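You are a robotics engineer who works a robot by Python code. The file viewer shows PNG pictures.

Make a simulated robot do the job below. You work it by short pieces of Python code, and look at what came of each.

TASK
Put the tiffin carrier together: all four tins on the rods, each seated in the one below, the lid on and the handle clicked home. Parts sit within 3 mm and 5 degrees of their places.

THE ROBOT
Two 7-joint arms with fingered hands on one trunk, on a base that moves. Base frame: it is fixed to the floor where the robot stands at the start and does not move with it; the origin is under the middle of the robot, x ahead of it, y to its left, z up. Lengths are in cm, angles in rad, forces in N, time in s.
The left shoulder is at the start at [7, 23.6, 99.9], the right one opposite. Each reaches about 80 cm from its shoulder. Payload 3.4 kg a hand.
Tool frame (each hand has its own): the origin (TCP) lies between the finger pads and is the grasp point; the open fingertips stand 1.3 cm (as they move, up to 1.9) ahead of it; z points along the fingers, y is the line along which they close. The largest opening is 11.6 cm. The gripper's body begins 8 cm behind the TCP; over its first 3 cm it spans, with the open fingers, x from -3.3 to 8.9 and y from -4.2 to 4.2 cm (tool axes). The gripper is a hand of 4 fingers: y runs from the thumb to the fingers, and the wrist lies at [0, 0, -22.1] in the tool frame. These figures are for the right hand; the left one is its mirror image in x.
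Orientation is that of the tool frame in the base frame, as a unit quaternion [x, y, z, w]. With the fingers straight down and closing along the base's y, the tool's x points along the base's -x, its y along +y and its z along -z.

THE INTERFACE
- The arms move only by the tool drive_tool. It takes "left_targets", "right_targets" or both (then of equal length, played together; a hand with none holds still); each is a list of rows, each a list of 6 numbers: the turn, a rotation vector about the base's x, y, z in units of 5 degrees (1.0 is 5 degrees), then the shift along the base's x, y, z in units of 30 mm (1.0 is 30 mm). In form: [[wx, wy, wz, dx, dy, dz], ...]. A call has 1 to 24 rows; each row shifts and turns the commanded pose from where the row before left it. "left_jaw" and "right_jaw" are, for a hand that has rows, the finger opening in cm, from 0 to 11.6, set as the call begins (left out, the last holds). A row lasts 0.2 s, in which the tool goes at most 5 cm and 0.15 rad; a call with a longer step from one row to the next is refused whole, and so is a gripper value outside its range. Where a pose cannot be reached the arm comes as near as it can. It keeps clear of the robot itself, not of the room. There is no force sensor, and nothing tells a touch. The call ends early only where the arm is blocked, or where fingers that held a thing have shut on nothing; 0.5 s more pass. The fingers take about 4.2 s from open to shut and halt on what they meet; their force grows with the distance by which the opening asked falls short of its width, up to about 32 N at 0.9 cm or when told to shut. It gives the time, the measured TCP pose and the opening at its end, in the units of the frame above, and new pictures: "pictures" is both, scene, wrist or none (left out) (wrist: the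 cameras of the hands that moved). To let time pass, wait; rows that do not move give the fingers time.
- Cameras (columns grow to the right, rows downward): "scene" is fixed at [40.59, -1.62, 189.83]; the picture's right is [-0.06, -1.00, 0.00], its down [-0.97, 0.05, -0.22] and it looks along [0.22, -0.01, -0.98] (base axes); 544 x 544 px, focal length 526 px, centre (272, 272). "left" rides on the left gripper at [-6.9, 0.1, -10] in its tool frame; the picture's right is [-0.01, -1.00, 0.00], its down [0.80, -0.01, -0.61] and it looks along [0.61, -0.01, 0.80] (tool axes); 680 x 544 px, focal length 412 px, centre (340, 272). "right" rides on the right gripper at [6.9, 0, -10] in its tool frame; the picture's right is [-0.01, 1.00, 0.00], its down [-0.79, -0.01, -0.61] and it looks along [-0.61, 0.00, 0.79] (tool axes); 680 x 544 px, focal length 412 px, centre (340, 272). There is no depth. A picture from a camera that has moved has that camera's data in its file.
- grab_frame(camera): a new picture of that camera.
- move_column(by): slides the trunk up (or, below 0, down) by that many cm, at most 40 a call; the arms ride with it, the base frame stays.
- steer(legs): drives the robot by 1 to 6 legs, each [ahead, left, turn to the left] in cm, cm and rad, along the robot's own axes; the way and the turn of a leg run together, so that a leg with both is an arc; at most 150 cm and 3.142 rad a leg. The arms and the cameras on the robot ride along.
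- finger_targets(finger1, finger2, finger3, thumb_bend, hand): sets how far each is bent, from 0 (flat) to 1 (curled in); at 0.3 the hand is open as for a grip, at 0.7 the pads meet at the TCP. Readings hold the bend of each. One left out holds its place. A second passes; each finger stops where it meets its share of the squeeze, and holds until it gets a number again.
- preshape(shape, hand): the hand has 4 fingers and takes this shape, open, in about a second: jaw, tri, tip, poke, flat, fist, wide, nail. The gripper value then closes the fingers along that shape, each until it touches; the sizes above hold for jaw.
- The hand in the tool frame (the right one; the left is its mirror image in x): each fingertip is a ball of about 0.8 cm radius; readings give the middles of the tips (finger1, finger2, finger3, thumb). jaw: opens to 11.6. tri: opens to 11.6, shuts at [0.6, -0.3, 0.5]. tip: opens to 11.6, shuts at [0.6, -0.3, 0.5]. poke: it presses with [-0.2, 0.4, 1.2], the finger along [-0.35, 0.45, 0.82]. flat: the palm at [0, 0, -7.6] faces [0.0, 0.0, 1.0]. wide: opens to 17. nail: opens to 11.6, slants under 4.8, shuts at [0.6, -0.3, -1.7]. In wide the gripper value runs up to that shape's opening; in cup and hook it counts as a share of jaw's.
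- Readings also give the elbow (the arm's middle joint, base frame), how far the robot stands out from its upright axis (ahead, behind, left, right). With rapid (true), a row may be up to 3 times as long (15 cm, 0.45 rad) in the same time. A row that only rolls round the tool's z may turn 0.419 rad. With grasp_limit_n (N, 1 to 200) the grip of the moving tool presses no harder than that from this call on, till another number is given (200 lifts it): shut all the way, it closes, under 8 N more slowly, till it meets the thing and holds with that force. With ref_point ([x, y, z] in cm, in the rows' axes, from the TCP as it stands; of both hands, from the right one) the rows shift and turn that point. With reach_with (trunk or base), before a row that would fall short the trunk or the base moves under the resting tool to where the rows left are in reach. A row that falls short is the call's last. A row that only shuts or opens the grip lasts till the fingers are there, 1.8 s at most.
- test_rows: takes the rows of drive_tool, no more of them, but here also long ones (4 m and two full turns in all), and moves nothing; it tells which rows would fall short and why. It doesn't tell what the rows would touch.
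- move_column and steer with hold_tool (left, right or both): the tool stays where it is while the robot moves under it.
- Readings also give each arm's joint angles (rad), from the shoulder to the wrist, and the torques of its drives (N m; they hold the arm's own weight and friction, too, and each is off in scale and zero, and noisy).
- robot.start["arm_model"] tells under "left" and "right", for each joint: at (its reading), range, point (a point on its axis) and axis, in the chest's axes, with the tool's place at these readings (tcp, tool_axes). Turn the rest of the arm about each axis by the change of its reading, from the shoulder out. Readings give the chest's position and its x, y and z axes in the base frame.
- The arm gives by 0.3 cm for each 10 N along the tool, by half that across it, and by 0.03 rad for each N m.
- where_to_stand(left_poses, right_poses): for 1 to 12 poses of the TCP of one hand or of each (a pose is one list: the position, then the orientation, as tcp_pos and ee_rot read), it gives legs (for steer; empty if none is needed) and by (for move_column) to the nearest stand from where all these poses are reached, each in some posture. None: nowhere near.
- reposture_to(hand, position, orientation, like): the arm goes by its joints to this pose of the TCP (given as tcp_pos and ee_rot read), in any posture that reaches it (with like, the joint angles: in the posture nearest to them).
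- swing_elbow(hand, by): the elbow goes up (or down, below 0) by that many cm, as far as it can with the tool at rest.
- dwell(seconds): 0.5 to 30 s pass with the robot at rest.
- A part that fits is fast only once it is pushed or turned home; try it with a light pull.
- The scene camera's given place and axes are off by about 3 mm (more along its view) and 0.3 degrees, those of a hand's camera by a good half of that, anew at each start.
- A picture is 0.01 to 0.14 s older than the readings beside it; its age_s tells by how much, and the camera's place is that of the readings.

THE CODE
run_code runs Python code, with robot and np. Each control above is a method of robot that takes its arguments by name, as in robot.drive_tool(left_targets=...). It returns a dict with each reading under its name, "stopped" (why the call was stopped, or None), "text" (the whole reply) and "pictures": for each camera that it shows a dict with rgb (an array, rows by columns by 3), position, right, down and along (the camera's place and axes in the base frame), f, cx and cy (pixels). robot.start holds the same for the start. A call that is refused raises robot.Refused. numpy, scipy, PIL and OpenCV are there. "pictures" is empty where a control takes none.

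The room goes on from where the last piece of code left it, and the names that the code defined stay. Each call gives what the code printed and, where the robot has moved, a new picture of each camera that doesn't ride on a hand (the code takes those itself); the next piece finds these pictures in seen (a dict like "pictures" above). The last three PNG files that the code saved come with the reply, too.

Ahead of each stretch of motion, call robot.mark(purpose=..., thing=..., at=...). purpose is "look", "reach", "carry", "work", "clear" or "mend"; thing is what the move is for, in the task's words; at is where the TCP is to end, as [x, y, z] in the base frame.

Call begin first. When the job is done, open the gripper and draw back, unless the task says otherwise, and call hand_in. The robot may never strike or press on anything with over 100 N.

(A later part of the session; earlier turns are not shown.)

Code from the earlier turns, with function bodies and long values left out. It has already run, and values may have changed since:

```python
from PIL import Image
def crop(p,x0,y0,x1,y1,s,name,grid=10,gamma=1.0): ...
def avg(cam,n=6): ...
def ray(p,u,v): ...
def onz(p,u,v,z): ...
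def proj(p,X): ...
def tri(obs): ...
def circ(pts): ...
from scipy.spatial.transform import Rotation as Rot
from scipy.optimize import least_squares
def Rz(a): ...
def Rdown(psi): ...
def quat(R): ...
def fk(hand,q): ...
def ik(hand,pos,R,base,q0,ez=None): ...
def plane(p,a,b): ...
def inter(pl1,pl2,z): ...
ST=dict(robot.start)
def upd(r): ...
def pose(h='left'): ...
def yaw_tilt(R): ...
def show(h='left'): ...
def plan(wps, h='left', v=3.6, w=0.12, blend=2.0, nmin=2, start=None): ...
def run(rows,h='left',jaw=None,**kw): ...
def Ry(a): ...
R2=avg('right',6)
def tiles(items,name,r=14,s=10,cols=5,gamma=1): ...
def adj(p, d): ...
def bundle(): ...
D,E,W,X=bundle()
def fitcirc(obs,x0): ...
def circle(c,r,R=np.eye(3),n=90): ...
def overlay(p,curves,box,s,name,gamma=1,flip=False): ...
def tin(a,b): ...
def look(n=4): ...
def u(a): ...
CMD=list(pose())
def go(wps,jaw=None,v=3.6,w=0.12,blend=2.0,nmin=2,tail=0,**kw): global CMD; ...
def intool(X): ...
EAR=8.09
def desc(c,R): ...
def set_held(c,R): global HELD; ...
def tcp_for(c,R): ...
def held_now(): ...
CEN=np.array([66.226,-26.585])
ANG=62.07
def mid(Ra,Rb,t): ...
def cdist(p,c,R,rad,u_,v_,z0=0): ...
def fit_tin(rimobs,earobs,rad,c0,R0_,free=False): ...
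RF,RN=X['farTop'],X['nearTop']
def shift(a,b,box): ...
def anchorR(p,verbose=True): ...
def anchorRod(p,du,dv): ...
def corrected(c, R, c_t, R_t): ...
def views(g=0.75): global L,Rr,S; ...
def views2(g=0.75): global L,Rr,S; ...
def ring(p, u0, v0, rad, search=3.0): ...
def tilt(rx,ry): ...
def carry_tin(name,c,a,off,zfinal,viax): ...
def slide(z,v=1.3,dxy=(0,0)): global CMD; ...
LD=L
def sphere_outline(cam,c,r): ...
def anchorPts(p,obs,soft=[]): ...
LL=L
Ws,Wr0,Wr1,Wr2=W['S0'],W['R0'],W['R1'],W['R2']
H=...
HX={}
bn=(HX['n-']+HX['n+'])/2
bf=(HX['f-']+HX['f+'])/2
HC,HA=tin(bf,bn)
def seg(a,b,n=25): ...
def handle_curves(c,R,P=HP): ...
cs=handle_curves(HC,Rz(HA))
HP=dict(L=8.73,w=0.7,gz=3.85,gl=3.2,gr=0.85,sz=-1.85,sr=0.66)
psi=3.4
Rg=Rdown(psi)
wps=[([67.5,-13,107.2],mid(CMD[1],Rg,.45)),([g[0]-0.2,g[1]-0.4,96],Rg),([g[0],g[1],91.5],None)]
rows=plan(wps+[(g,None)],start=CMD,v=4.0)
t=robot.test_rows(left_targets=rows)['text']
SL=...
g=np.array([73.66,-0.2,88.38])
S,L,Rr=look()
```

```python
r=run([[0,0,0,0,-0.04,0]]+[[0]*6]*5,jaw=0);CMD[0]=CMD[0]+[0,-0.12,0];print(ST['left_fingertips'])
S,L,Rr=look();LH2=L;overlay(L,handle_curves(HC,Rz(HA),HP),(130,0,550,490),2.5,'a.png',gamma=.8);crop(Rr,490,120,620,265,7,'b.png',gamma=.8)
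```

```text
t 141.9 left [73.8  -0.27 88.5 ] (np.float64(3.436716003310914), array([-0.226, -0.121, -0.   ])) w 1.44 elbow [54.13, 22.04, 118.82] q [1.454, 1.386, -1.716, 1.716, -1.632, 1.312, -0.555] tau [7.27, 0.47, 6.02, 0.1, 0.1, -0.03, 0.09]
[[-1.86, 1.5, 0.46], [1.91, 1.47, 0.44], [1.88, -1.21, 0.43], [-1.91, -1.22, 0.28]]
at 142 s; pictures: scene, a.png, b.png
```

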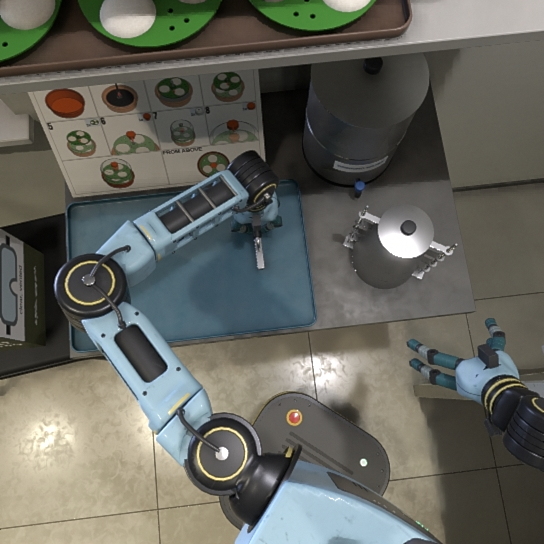

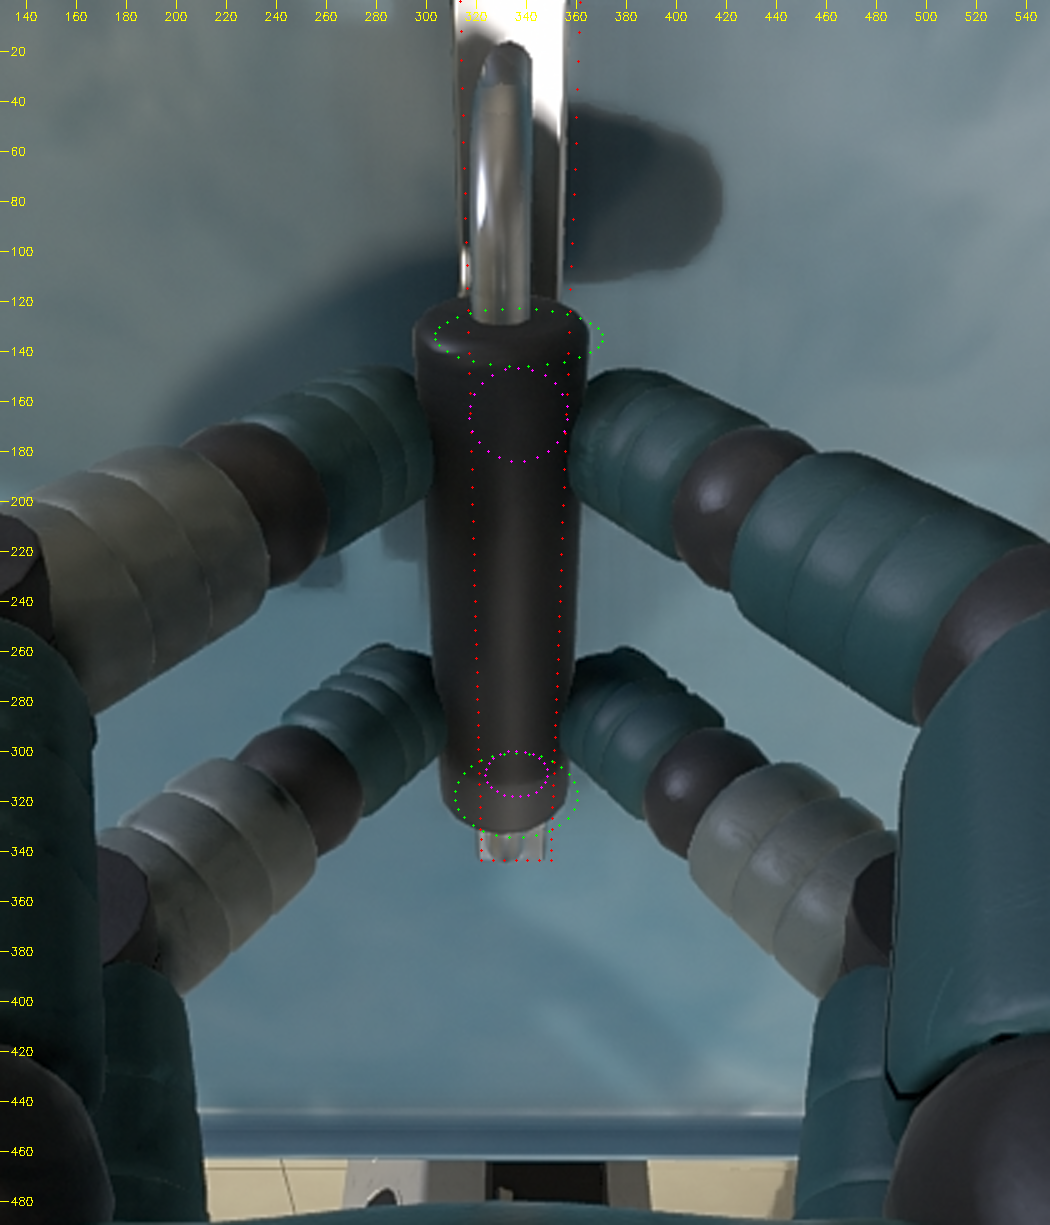

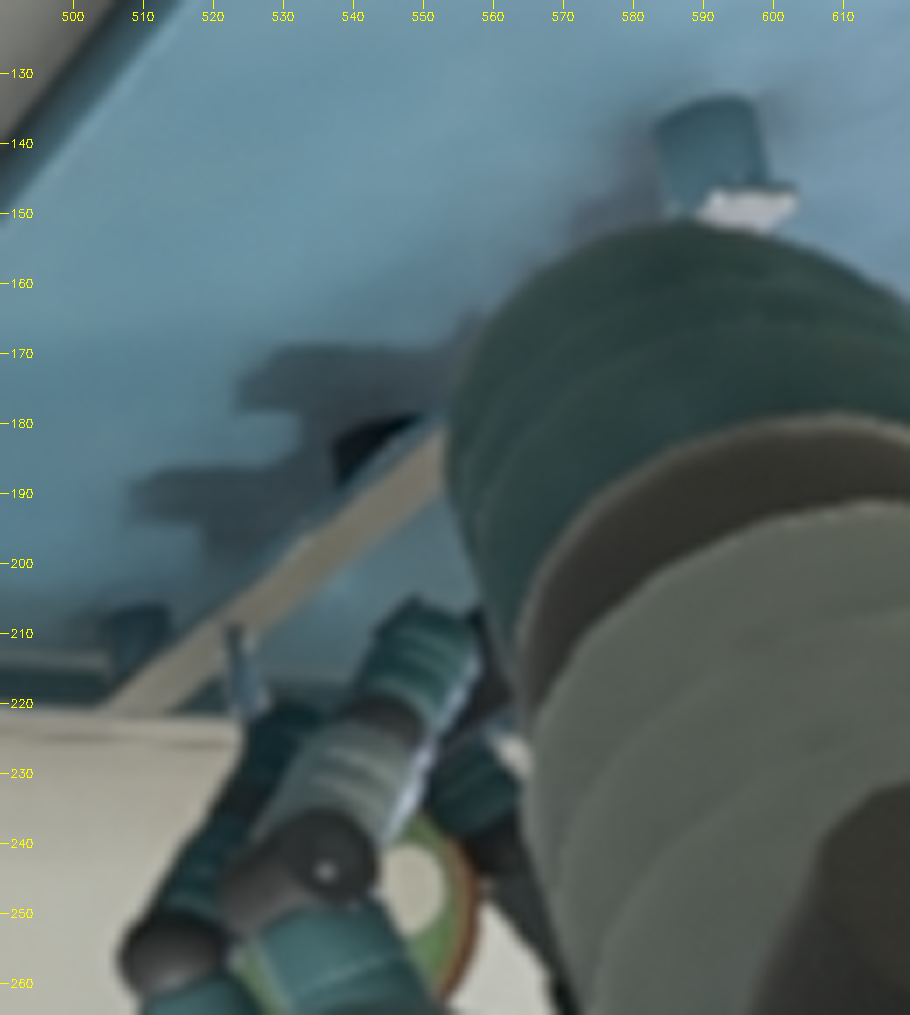

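```python
import inspect
print(HP); print(CMD)
show()
```

```text
{'L': 8.73, 'w': 0.7, 'gz': 3.85, 'gl': 3.2, 'gr': 0.85, 'sz': -1.85, 'sr': 0.66}
[array([73.66, -0.32, 88.38]), array([[-0.998, -0.059,  0.   ],
       [-0.059,  0.998,  0.   ],
       [ 0.   ,  0.   , -1.   ]])]
t 141.9 left [73.8  -0.27 88.5 ] (np.float64(3.436716003310914), array([-0.226, -0.121, -0.   ])) w 1.44 elbow [54.13, 22.04, 118.82] q [1.454, 1.386, -1.716, 1.716, -1.632, 1.312, -0.555] tau [7.27, 0.47, 6.02, 0.1, 0.1, -0.03, 0.09]
at 142 s; pictures: none, as the robot has not moved
```

```python
HOV=np.r_[CEN[0]+0.03,CEN[1]-0.2,112.0]
robot.mark(purpose='carry',thing='handle',at=[66.2,-26.6,109.5])
go([((73.6,-0.4,92.5),None)],v=2.0)
S,L,Rr=look(3)
print(ST['text'][:1200] if 'text' in ST else ST.keys())
LH3=L
a=np.concatenate([crop(LH2,230,60,450,420,2,None,20),crop(L,230,60,450,420,2,None,20)],1);Image.fromarray(a).save('a.png')
wps=[((72.2,-2.2,103),Rdown(18)),((69.3,-8,112.8),Rdown(42)),((66.7,-22,112.8),Rdown(60)),(HOV,Rdown(ANG))]
rows=plan(wps,start=CMD,v=3.4);print(len(rows))
print(robot.test_rows(left_targets=rows)['text'])
```

```text
t 143.3 left [73.66 -0.37 92.56] (np.float64(3.436716003310914), array([-0.226, -0.121, -0.   ])) w 1.44 elbow [53.69, 22.78, 119.07] q [1.51, 1.415, -1.655, 1.758, -1.607, 1.426, -0.55] tau [7.85, -0.02, 6.19, -0.25, 0.11, 0.03, 0.13]
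t: 0.0
left_tcp_pos: [50.26, 22.72, 106.14]
left_ee_rot: [0.001, 1.0, 0.0, -0.001]
left_grip_width: 11.58
left_shape: jaw
left_bend: [0.3, 0.3, 0.3, 0.3]
left_fingertips: [[-1.87, 6.56, 0.48], [1.97, 6.59, 0.48], [1.91, -6.61, 0.48], [-1.87, -6.66, 0.43]]
left_joint angles: [2.229, 0.578, -1.696, 1.134, -1.155, 2.011, -0.955]
left_joint torques: [10.89, -1.57, 4.24, -1.95, 0.07, -0.02, 0.01]
left_elbow: [26.44, 36.07, 114.74]
right_tcp_pos: [36.62, -18.87, 114.56]
right_ee_rot: [0.0, 1.0, -0.001, -0.001]
right_grip_width: 11.6
right_shape: jaw
right_bend: [0.3, 0.3, 0.3, 0.3]
right_fingertips: [[1.91, 6.61, 0.51], [-1.88, 6.49, 0.58], [-1.95, -6.61, 0.57], [1.89, -6.57, 0.49]]
right_joint angles: [-0.318, 2.557, 1.051, 1.438, -0.62, 1.983, 2.351]
right_joint torques: [6.85, 2.39, 3.68, -3.47, 0.03, 0.03, 0.0]
right_elbow: [15.7, -36.55, 122.52]
trunk travel left (down, up): [-50.6, 43.4]
robot x, y, heading: [-0.36, -0.29, -0.001]
stands out: [60.0, 26.3, 42.9, 44.3]
chest position: [0.23, 0.07, 99.93]
chest axes: [[1.0, 0.0, -0.0025], [0.0, 1.0, -0.0001], [0.0025, 0.0001, 1.0]]
14
every row is in reach
left fingertips at the last pose, as now bent (base frame): [[65.8, -24.4, 111.7], [64.0, -27.7, 111.7], [66.4, -29.0, 111.7], [68.2, -25.6, 111.8]]
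at 143 s; pictures: scene, a.png
```

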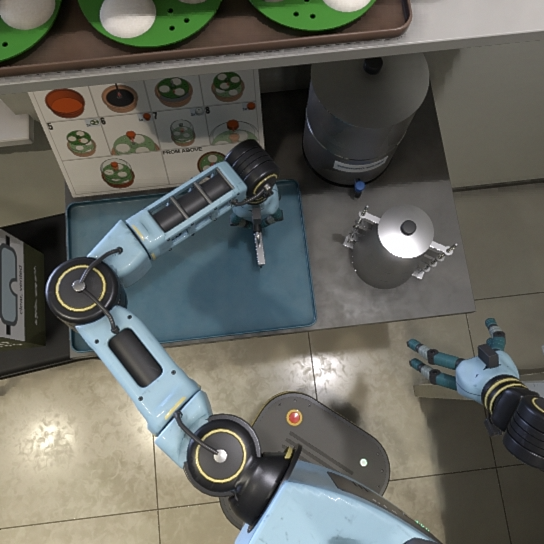

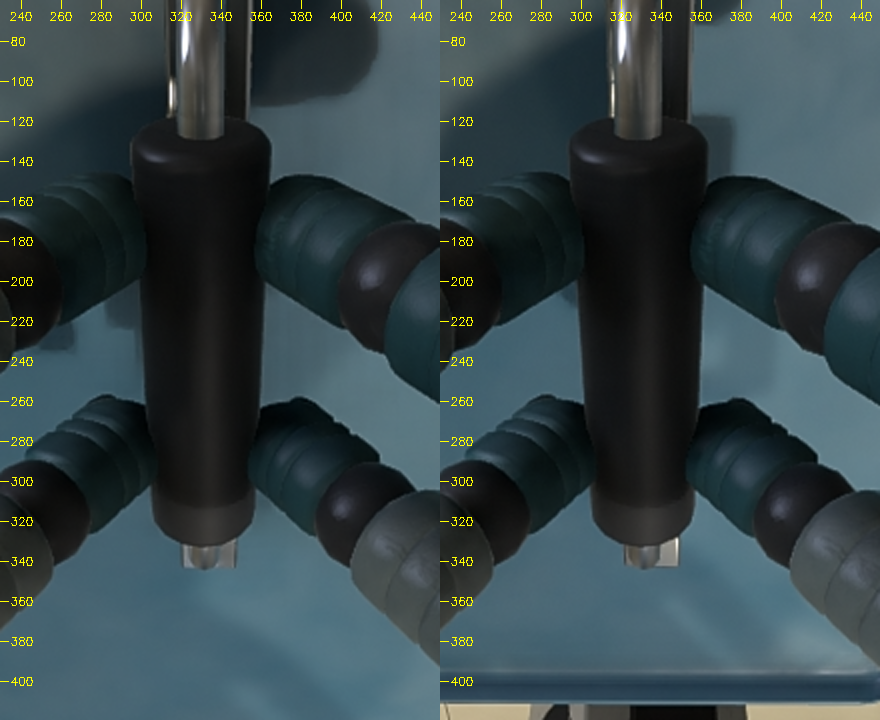

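```python
go(wps,v=3.4)
S,L,Rr=look(5)
d=shift(R2,Rr,(245,318,262,345));print(d)
Rr=anchorRod(Rr,*d[0])
Image.fromarray(Rr['rgb'][::-1,::-1].astype(np.uint8)).save('r.png')
Image.fromarray(L['rgb'].astype(np.uint8)).save('l.png')
p,Rt=pose();c0=p+np.array([0,0,-4.2]);
overlay(S,handle_curves(c0,Rz(ANG)),(340,160,500,290),6,'s.png')
```

```text
t 146.6 left [ 66.03 -26.77 112.03] (np.float64(62.104321432537084), array([ 0.314, -0.078,  0.   ])) w 1.43 elbow [59.11, 1.98, 126.79] q [1.854, 0.59, -1.534, 1.384, -1.374, 1.806, 0.951] tau [13.27, -1.61, 5.5, -0.4, -0.09, -0.02, 0.09]
(array([1.049, 0.084]), np.float64(0.12334146912434484))
at 147 s; pictures: scene, r.png, l.png, s.png
```

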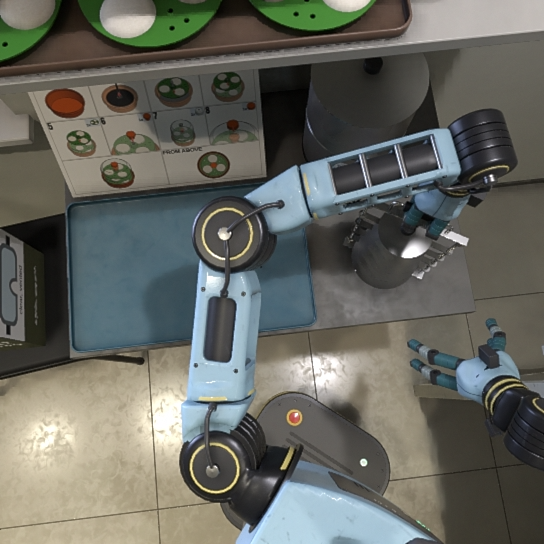

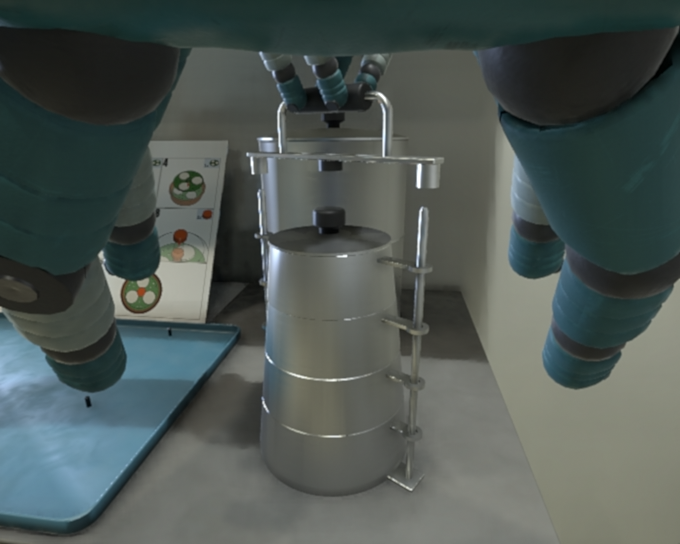

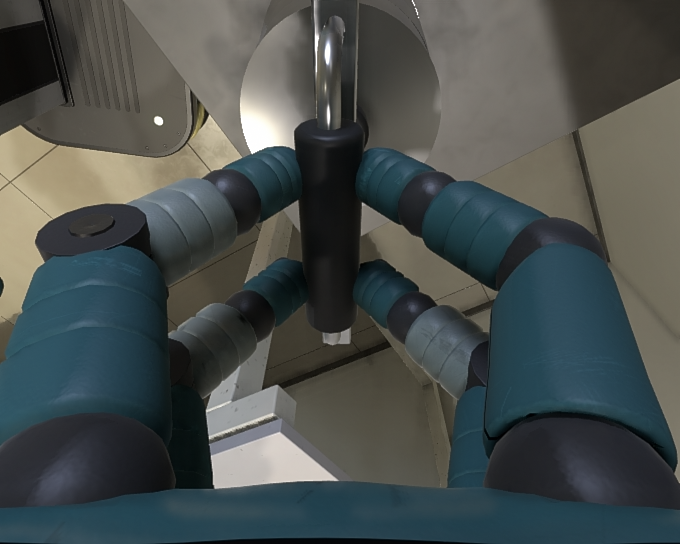

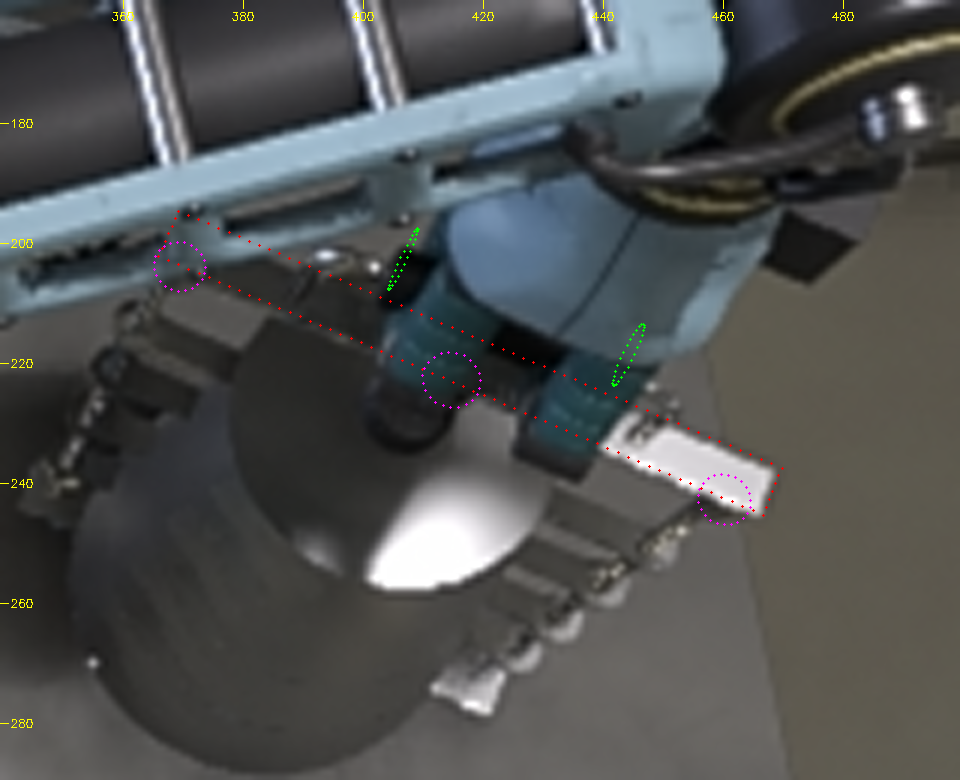

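```python
SH4,LH4,RH4=S,L,Rr
up=lambda X:seg(X+[0,0,-3],X+[0,0,3.5],40)
cur=handle_curves(c0,Rz(ANG))+[np.r_[up(np.array(RN)),up(np.array(RF))]]
overlay(Rr,cur,(225,315,445,470),5,'r.png',flip=True)
a=crop(Rr,228,320,278,395,10,None,10);b=crop(Rr,395,330,445,405,10,None,10)
Image.fromarray(np.concatenate([a,b],1)).save('r2.png')
overlay(L,cur,(300,300,380,380),10,'l.png')
print(proj(Rr,np.array(RN)),proj(Rr,np.array(RF)),proj(L,np.array(RN)))
```

```text
[255.44  336.192] [419.025 354.281] [340.948 287.523]
at 147 s; pictures: r.png, r2.png, l.png
```

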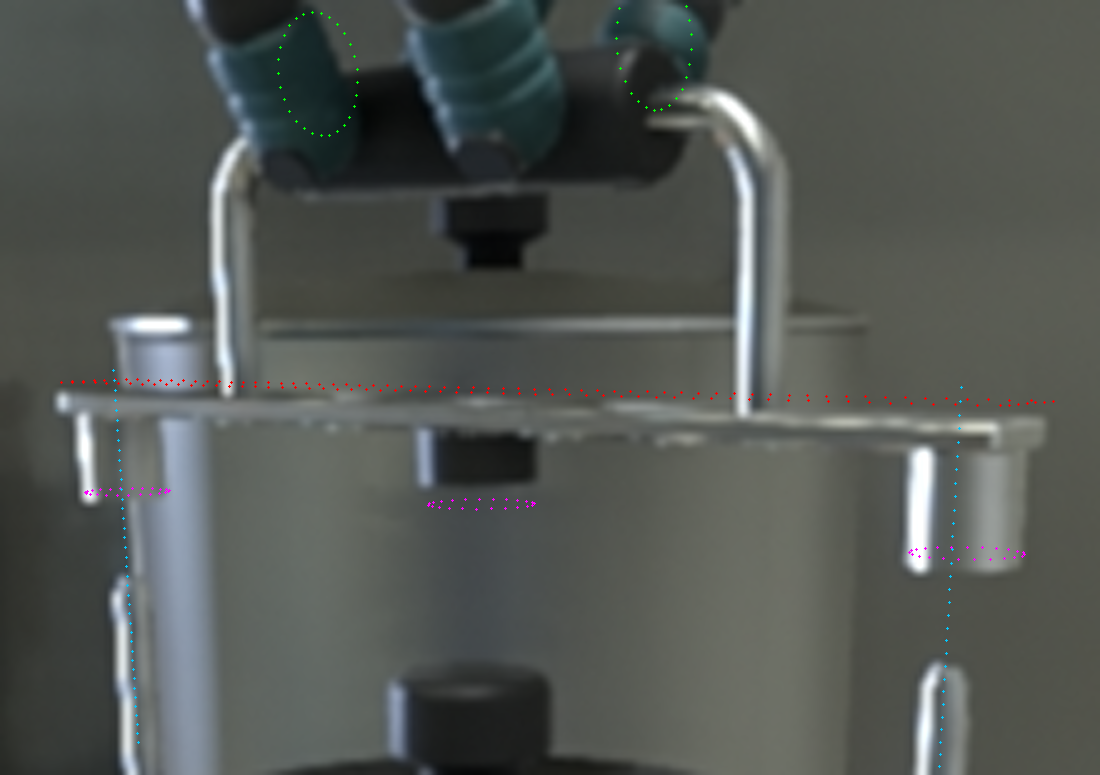

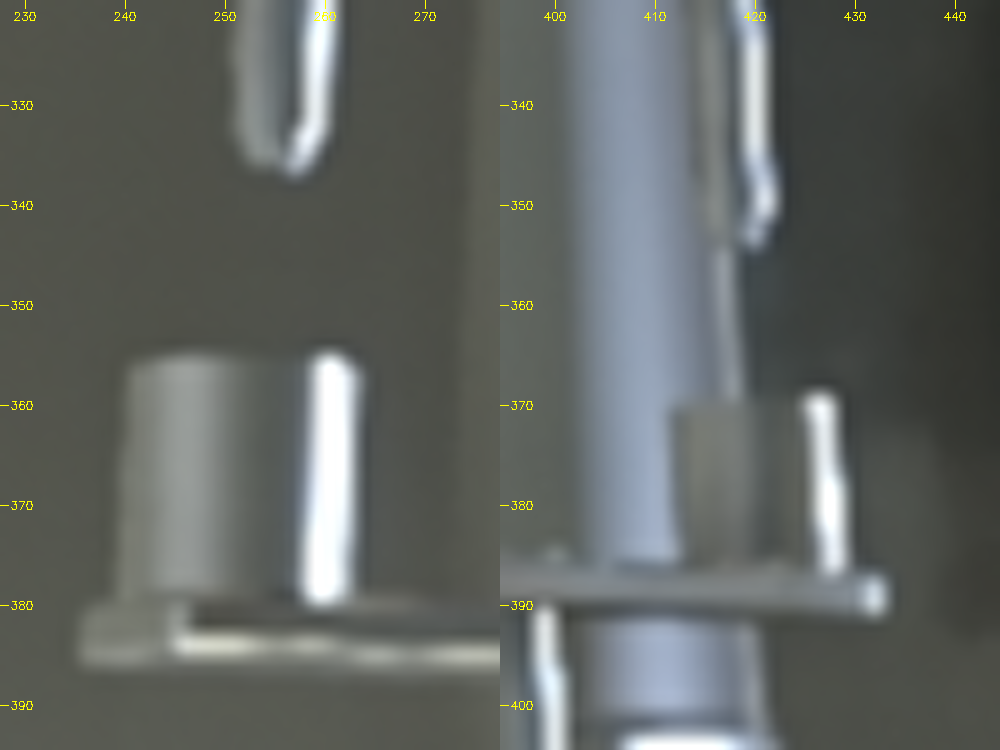

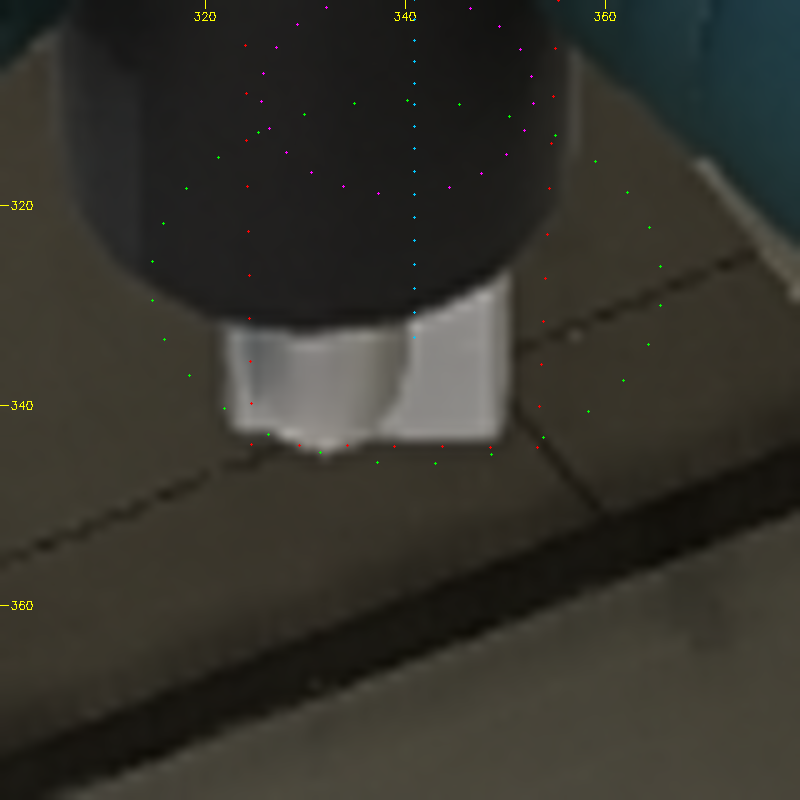

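```python
a=crop(S,436,222,476,256,20,None,5);b=crop(SL,436,222,476,256,20,None,5)
Image.fromarray(np.concatenate([a,b],1)).save('s.png')
print(shift(SL,S,(405,255,445,285)), shift(SL,S,(280,300,330,340)))
print(proj(S,np.array(RN)),proj(S,np.array(RF)))
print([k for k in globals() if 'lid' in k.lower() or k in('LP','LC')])
Image.fromarray(LL['rgb'].astype(np.uint8)).save('ll.png')
overlay(L,[circle(np.r_[CEN[:2],101.2],5.0,np.eye(3),90)]+cur,(220,0,460,260),4,'l.png')
```

```text
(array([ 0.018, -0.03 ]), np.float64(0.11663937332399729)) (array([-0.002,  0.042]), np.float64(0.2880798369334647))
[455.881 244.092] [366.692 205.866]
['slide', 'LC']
at 147 s; pictures: s.png, ll.png, l.png
```

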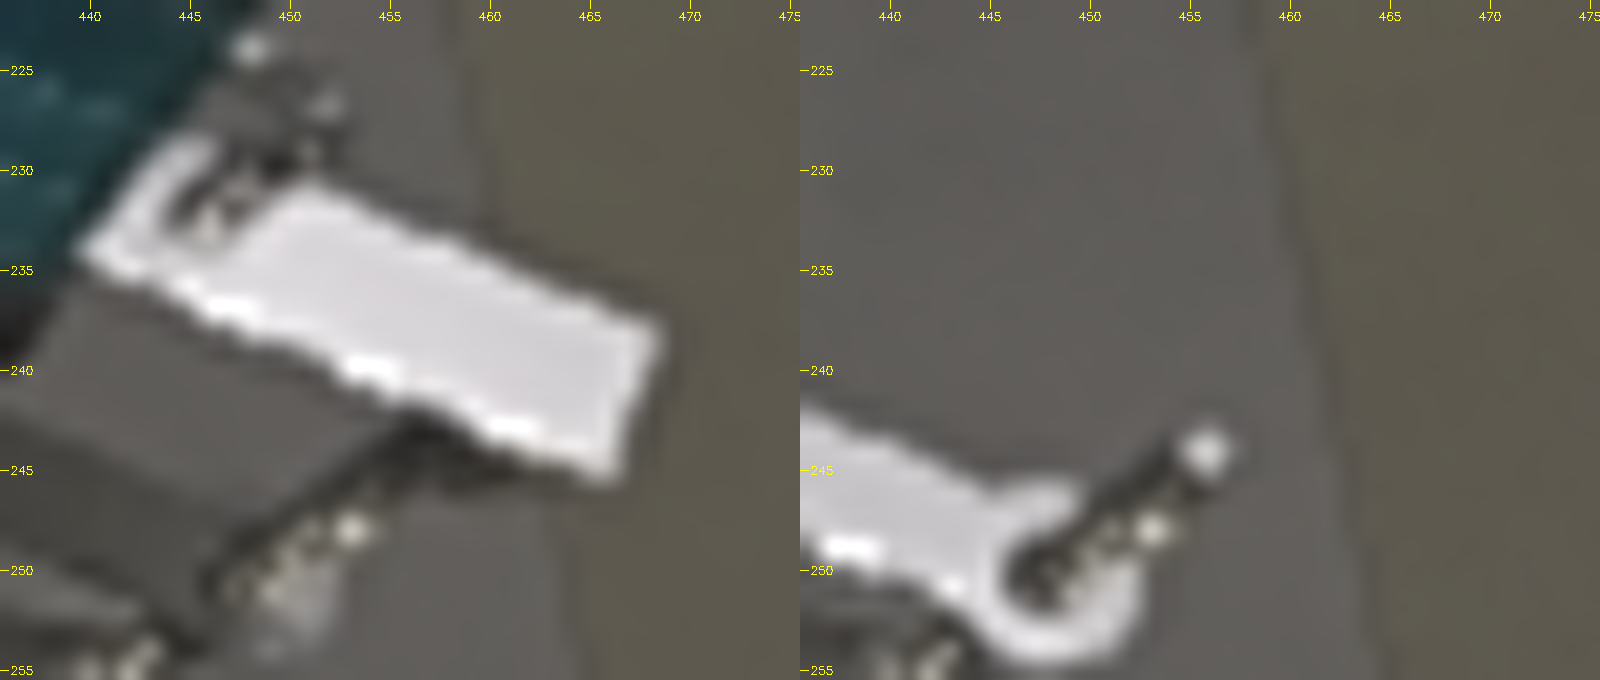

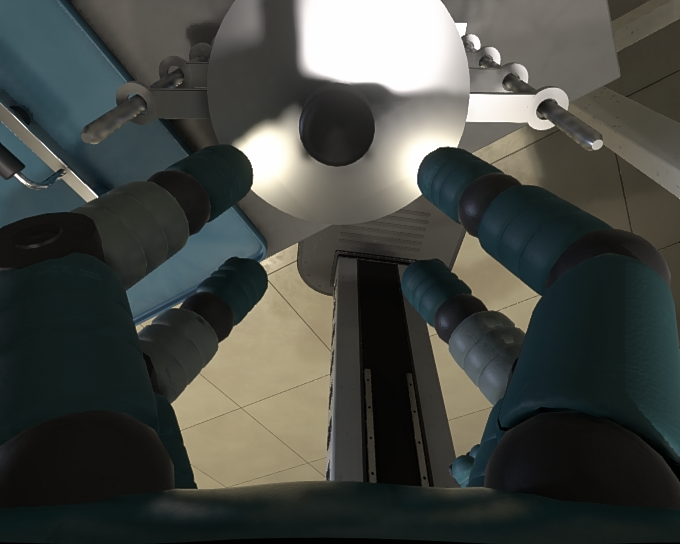

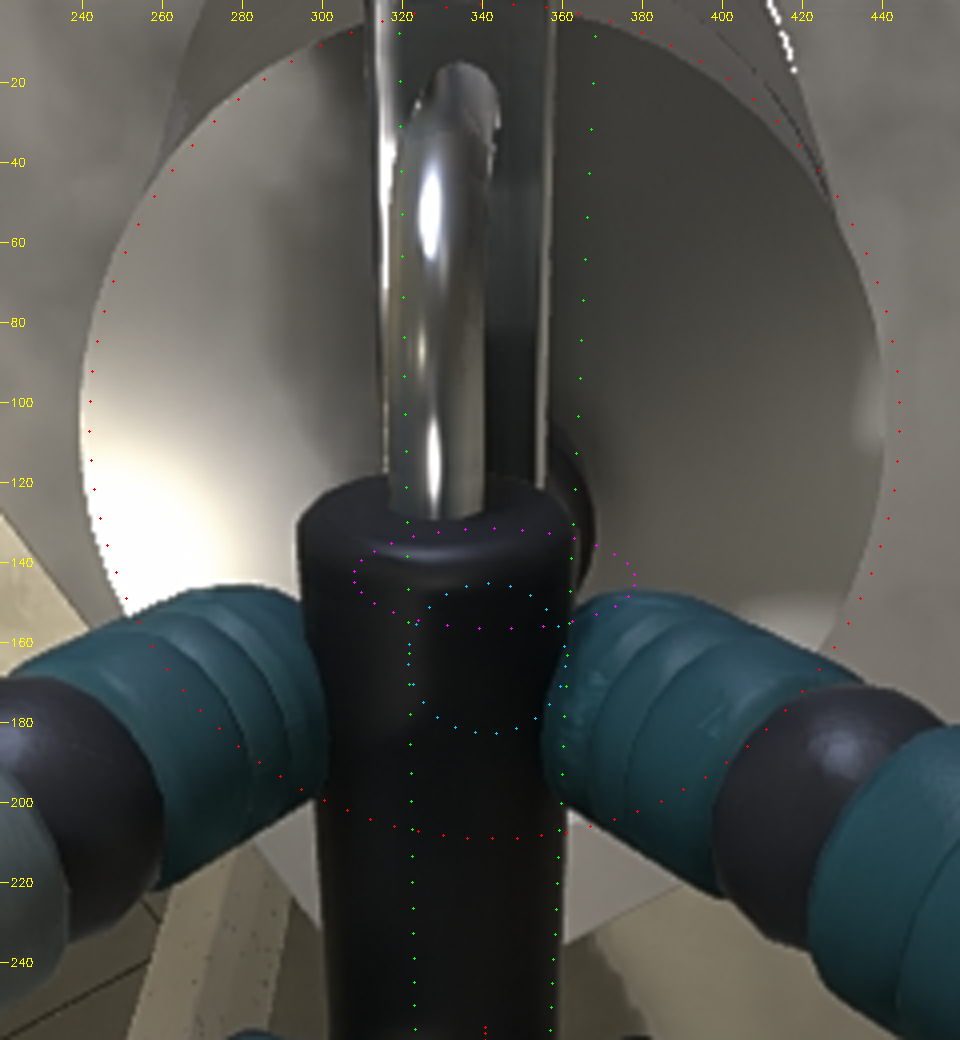

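```python
def fit_handle(obs,x0=None,lines=[]):
    def mod(x):
        c=x[:3];R=Rz(x[3])@Rot.from_euler('xy',x[4:6],degrees=True).as_matrix();return c,R,x[6],x[7],x[8]
    def f(x):
        c,R,l,w,sz=mod(x);r=[]
        for cam,fn,uv,sg in obs:
            r+=list((proj(cam,c+R@np.array(fn(l,w,sz),float))-uv)/sg)
        for cam,fn,uv,sg in lines:
            a,b=[proj(cam,c+R@np.array(q,float)) for q in fn(l,w,sz)]
            t=(b-a)/np.linalg.norm(b-a);e=np.array(uv)-a;r.append((t[0]*e[1]-t[1]*e[0])/sg)
        r+=[(l-8.7)/0.15,(w-0.68)/0.05,(sz+1.85)/0.2,x[4]/1.5]
        return np.array(r)
    s=least_squares(f,np.r_[c0,ANG,0,0,8.7,0.68,-1.85]);print(s.x.round(3));print(s.fun.round(1))
    c,R,l,w,sz=mod(s.x)
    print('near',(c+R@[-EAR,0,sz]-RN).round(3),'far',(c+R@[EAR,0,sz]-RF).round(3))
    return c,R
La=dict(L);La['position']=np.array(L['position'])+0.135*np.array(L['right'])
print(L.keys(),proj(La,np.r_[CEN[:2],101.2]))
obs=[(Rr,lambda l,w,z:[-EAR,0,z],(251.6,355.7),.4),(Rr,lambda l,w,z:[EAR,0,z],(420.0,369.7),.4),
(Rr,lambda l,w,z:[-EAR,0,-0.35],(250.8,380),.5),(Rr,lambda l,w,z:[EAR,0,-0.35],(421.0,387),.5),
(Rr,lambda l,w,z:[-l,-w,0],(235.4,386),.7),(Rr,lambda l,w,z:[-l,w,0],(245.3,386),.7),(Rr,lambda l,w,z:[l,w,0],(432.9,391.3),.7),
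(S,lambda l,w,z:[-l,-w,0],(468.7,237.8),.5),(S,lambda l,w,z:[-l,w,0],(466.1,245.5),.5),
(La,lambda l,w,z:[-l,w,0],(322.3,342.3),np.array([1.2,4])),(La,lambda l,w,z:[-l,-w,0],(349.8,343.3),np.array([1.2,4]))]
lines=[(La,lambda l,w,z:([-l,w,0],[5,w,0]),(311.5,10),2),(La,lambda l,w,z:([-l,-w,0],[5,-w,0]),(358.5,10),2),
(La,lambda l,w,z:([-3,0,3.85],[3,0,3.85]),(328.8,131),2),(La,lambda l,w,z:([-3,0,3.85],[3,0,3.85]),(331,316),2)]
c,R=fit_handle(obs,lines=lines)
p,Rt=pose();print(p-c)
pc,Rc=corrected(c,R,np.r_[CEN[:2],c[2]],Rz(ANG));print(pc,yaw_tilt(Rc),CMD[0])
```

```text
dict_keys(['position', 'right', 'down', 'along', 'f', 'cx', 'cy', 'age_s', 'rgb']) [340.349 120.218]
[ 65.964 -26.708 107.672  62.424  -1.349  -0.186   8.747   0.688  -1.856]
[ 0.2  0.5 -0.1 -0.6 -0.8  0.4  0.8  0.7  0.1  0.6  0.3 -1.6  0.2 -0.   0.5  0.4 -0.2  0.1 -0.2 -0.5 -0.4 -0.6 -0.3  0.1 -0.7 -0.4  0.3  0.2 -0.
 -0.9]
near [-0.177 -0.163  1.293] far [-0.264 -0.113  1.34 ]
[ 0.066 -0.062  4.358]
[ 66.615 -26.698 111.997] (np.float64(61.71847018563816), array([0.468, 1.279, 0.   ])) [ 66.256 -26.785 112.   ]
at 147 s; pictures: none, as the robot has not moved
```

```python
go([((66.47,-26.70,111.0),Rc)],v=1.0,nmin=3)
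def hv(n=5):
    global S,L,Rr
    S,L,Rr=look(n)
    d=shift(RH4,Rr,(246,290,266,322));d2=shift(RH4,Rr,(412,300,426,335));print('cam shift',d,d2)
    Rr=anchorRod(Rr,1.049+d[0][0],0.084+0*d[0][1])
    a=crop(Rr,228,300,278,385,10,None,10);b=crop(Rr,395,315,445,400,10,None,10);e=crop(Rr,325,305,375,390,10,None,10)
    Image.fromarray(np.concatenate([a,e,b],1)).save('r2.png')
    crop(S,436,222,476,256,20,'s.png',5)
    crop(L,220,0,460,360,3,'l.png',20)
hv()
```

```text
t 148.2 left [ 66.51 -26.49 111.12] (np.float64(61.59342783278525), array([ 0.534,  1.119, -0.   ])) w 1.43 elbow [58.84, 2.05, 126.61] q [1.833, 0.592, -1.538, 1.368, -1.374, 1.799, 0.922] tau [12.84, -0.22, 6.09, -0.7, 0.06, 0.04, 0.01]
cam shift (array([-0.   , -1.529]), np.float64(0.08667121609973254)) (array([-0.051,  0.144]), np.float64(0.1563850752556042))
at 148 s; pictures: scene, r2.png, s.png, l.png
```

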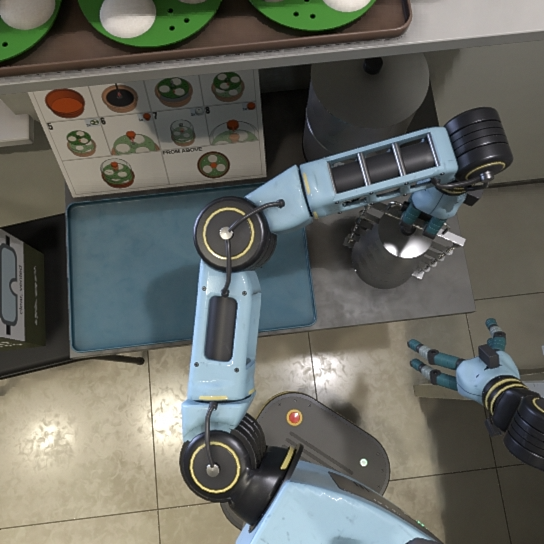

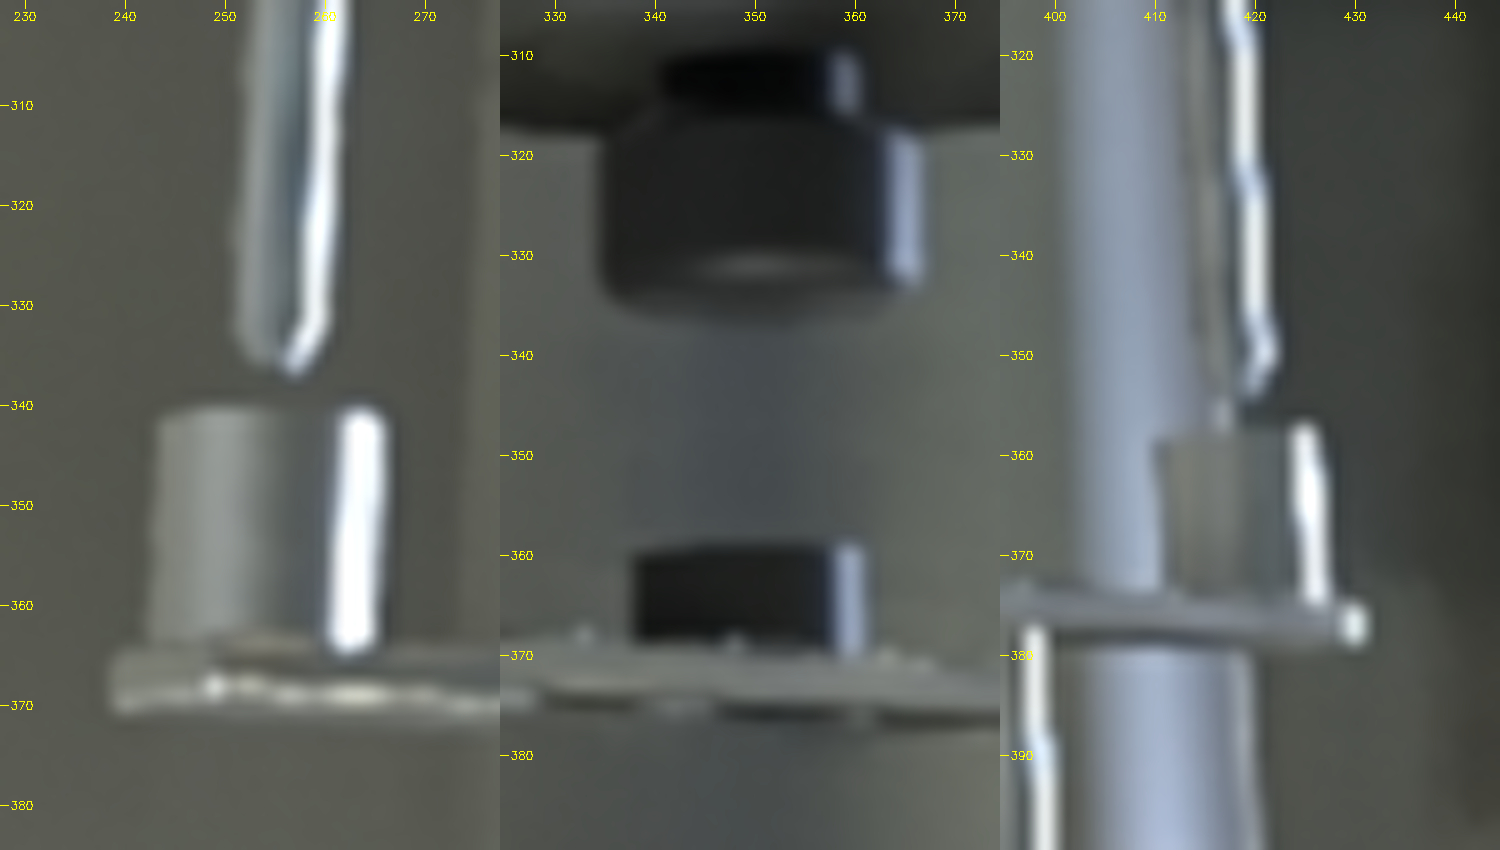

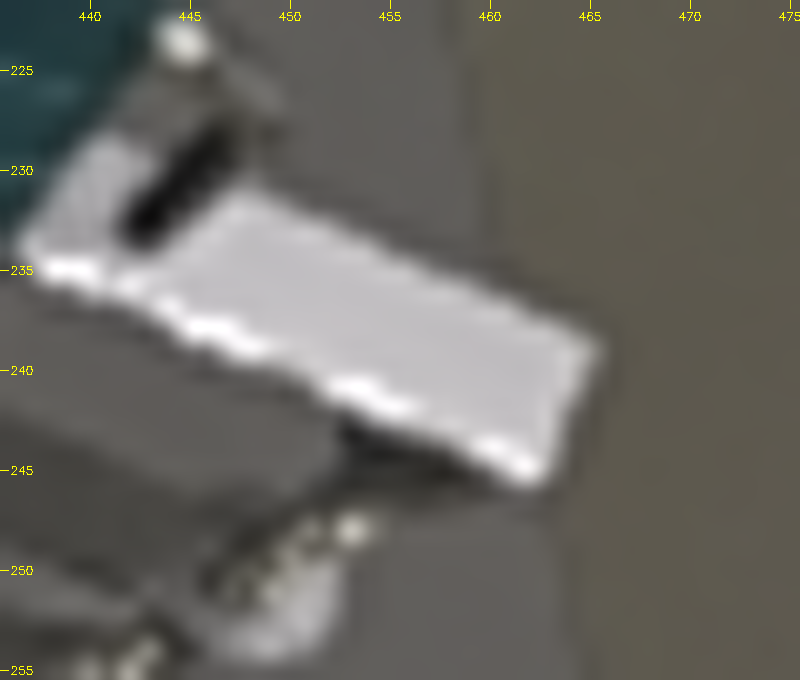

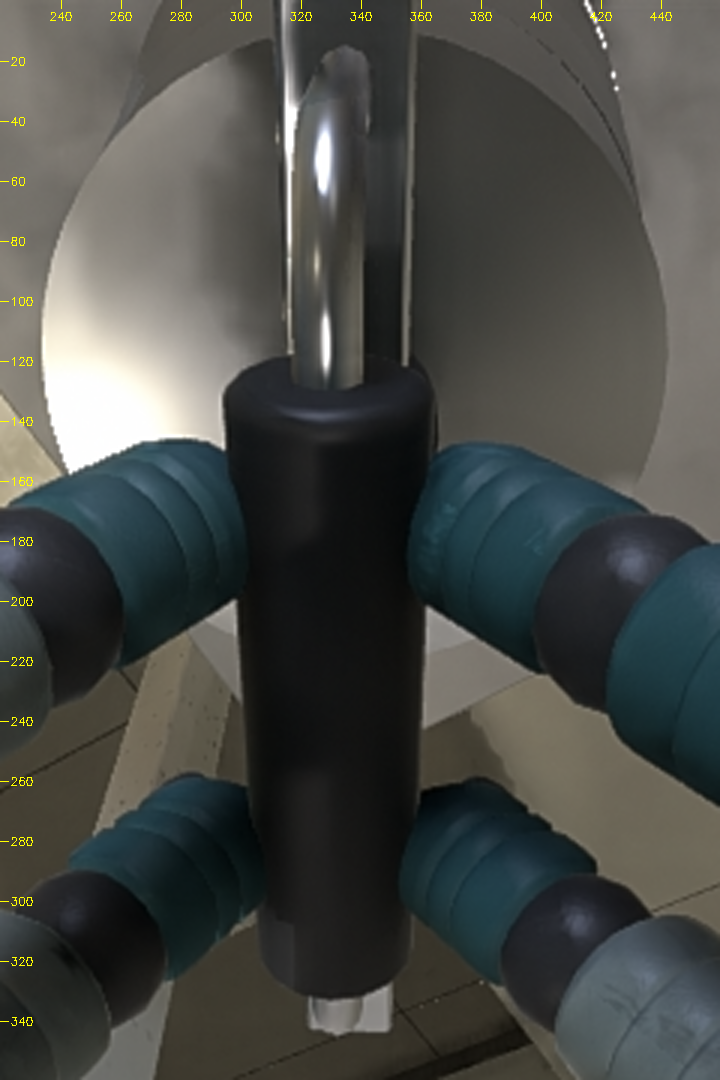

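```python
RH5,SH5,LH5=Rr,S,L
du=proj(L,np.r_[CEN[:2],101.2])[0]-338.0
La=dict(L);La['position']=np.array(L['position'])+du/20.9*np.array(L['right']);print(du)
obs=[(Rr,lambda l,w,z:[-EAR,0,z],(254.6,341),.4),(Rr,lambda l,w,z:[EAR,0,z],(418.4,357.7),.4),
(Rr,lambda l,w,z:[-EAR,0,-0.35],(253.6,364.8),.5),(Rr,lambda l,w,z:[EAR,0,-0.35],(419.3,374.8),.5),
(Rr,lambda l,w,z:[-l,-w,0],(238.4,371),.7),(Rr,lambda l,w,z:[l,w,0],(431,379),.7),
(S,lambda l,w,z:[-l,-w,0],(465.7,238.4),.5),(S,lambda l,w,z:[-l,w,0],(462.7,245.9),.5),
(La,lambda l,w,z:[-l,w,0],(322.3,342.3),np.array([1.2,4])),(La,lambda l,w,z:[-l,-w,0],(349.8,343.3),np.array([1.2,4]))]
lines=[(La,)+q[1:] for q in lines]
c,R=fit_handle(obs,lines=lines);print(pose()[0]-c)
```

```text
0.20969617551236297
[ 66.26  -26.618 106.659  61.859  -0.614   0.112   8.745   0.697  -1.86 ]
[ 0.1  0.3 -0.3 -0.3 -0.4 -0.1  0.6  0.5  0.4 -0.4  0.1 -0.1  0.3 -0.   0.3 -0.1 -0.2 -0.1 -0.3 -0.2 -0.2 -0.1 -0.2 -0.1  0.3  0.3 -0.1 -0.4]
near [ 0.023 -0.034  0.318] far [ 0.077 -0.058  0.28 ]
[0.25  0.128 4.461]
at 148 s; pictures: none, as the robot has not moved
```

```python
go([((66.44,-26.69,109.8),None)],v=0.45,nmin=4)
hv(3)
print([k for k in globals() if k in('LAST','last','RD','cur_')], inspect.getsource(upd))
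```

```text
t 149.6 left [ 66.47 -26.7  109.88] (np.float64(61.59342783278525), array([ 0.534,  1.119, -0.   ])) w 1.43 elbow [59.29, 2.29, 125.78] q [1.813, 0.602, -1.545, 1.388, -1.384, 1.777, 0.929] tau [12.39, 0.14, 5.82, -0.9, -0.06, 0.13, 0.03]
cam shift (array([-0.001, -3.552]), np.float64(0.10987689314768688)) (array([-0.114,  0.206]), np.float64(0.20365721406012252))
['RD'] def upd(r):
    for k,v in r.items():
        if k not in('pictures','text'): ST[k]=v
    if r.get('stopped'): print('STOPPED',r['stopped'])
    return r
at 150 s; pictures: scene, r2.png, s.png, l.png
```

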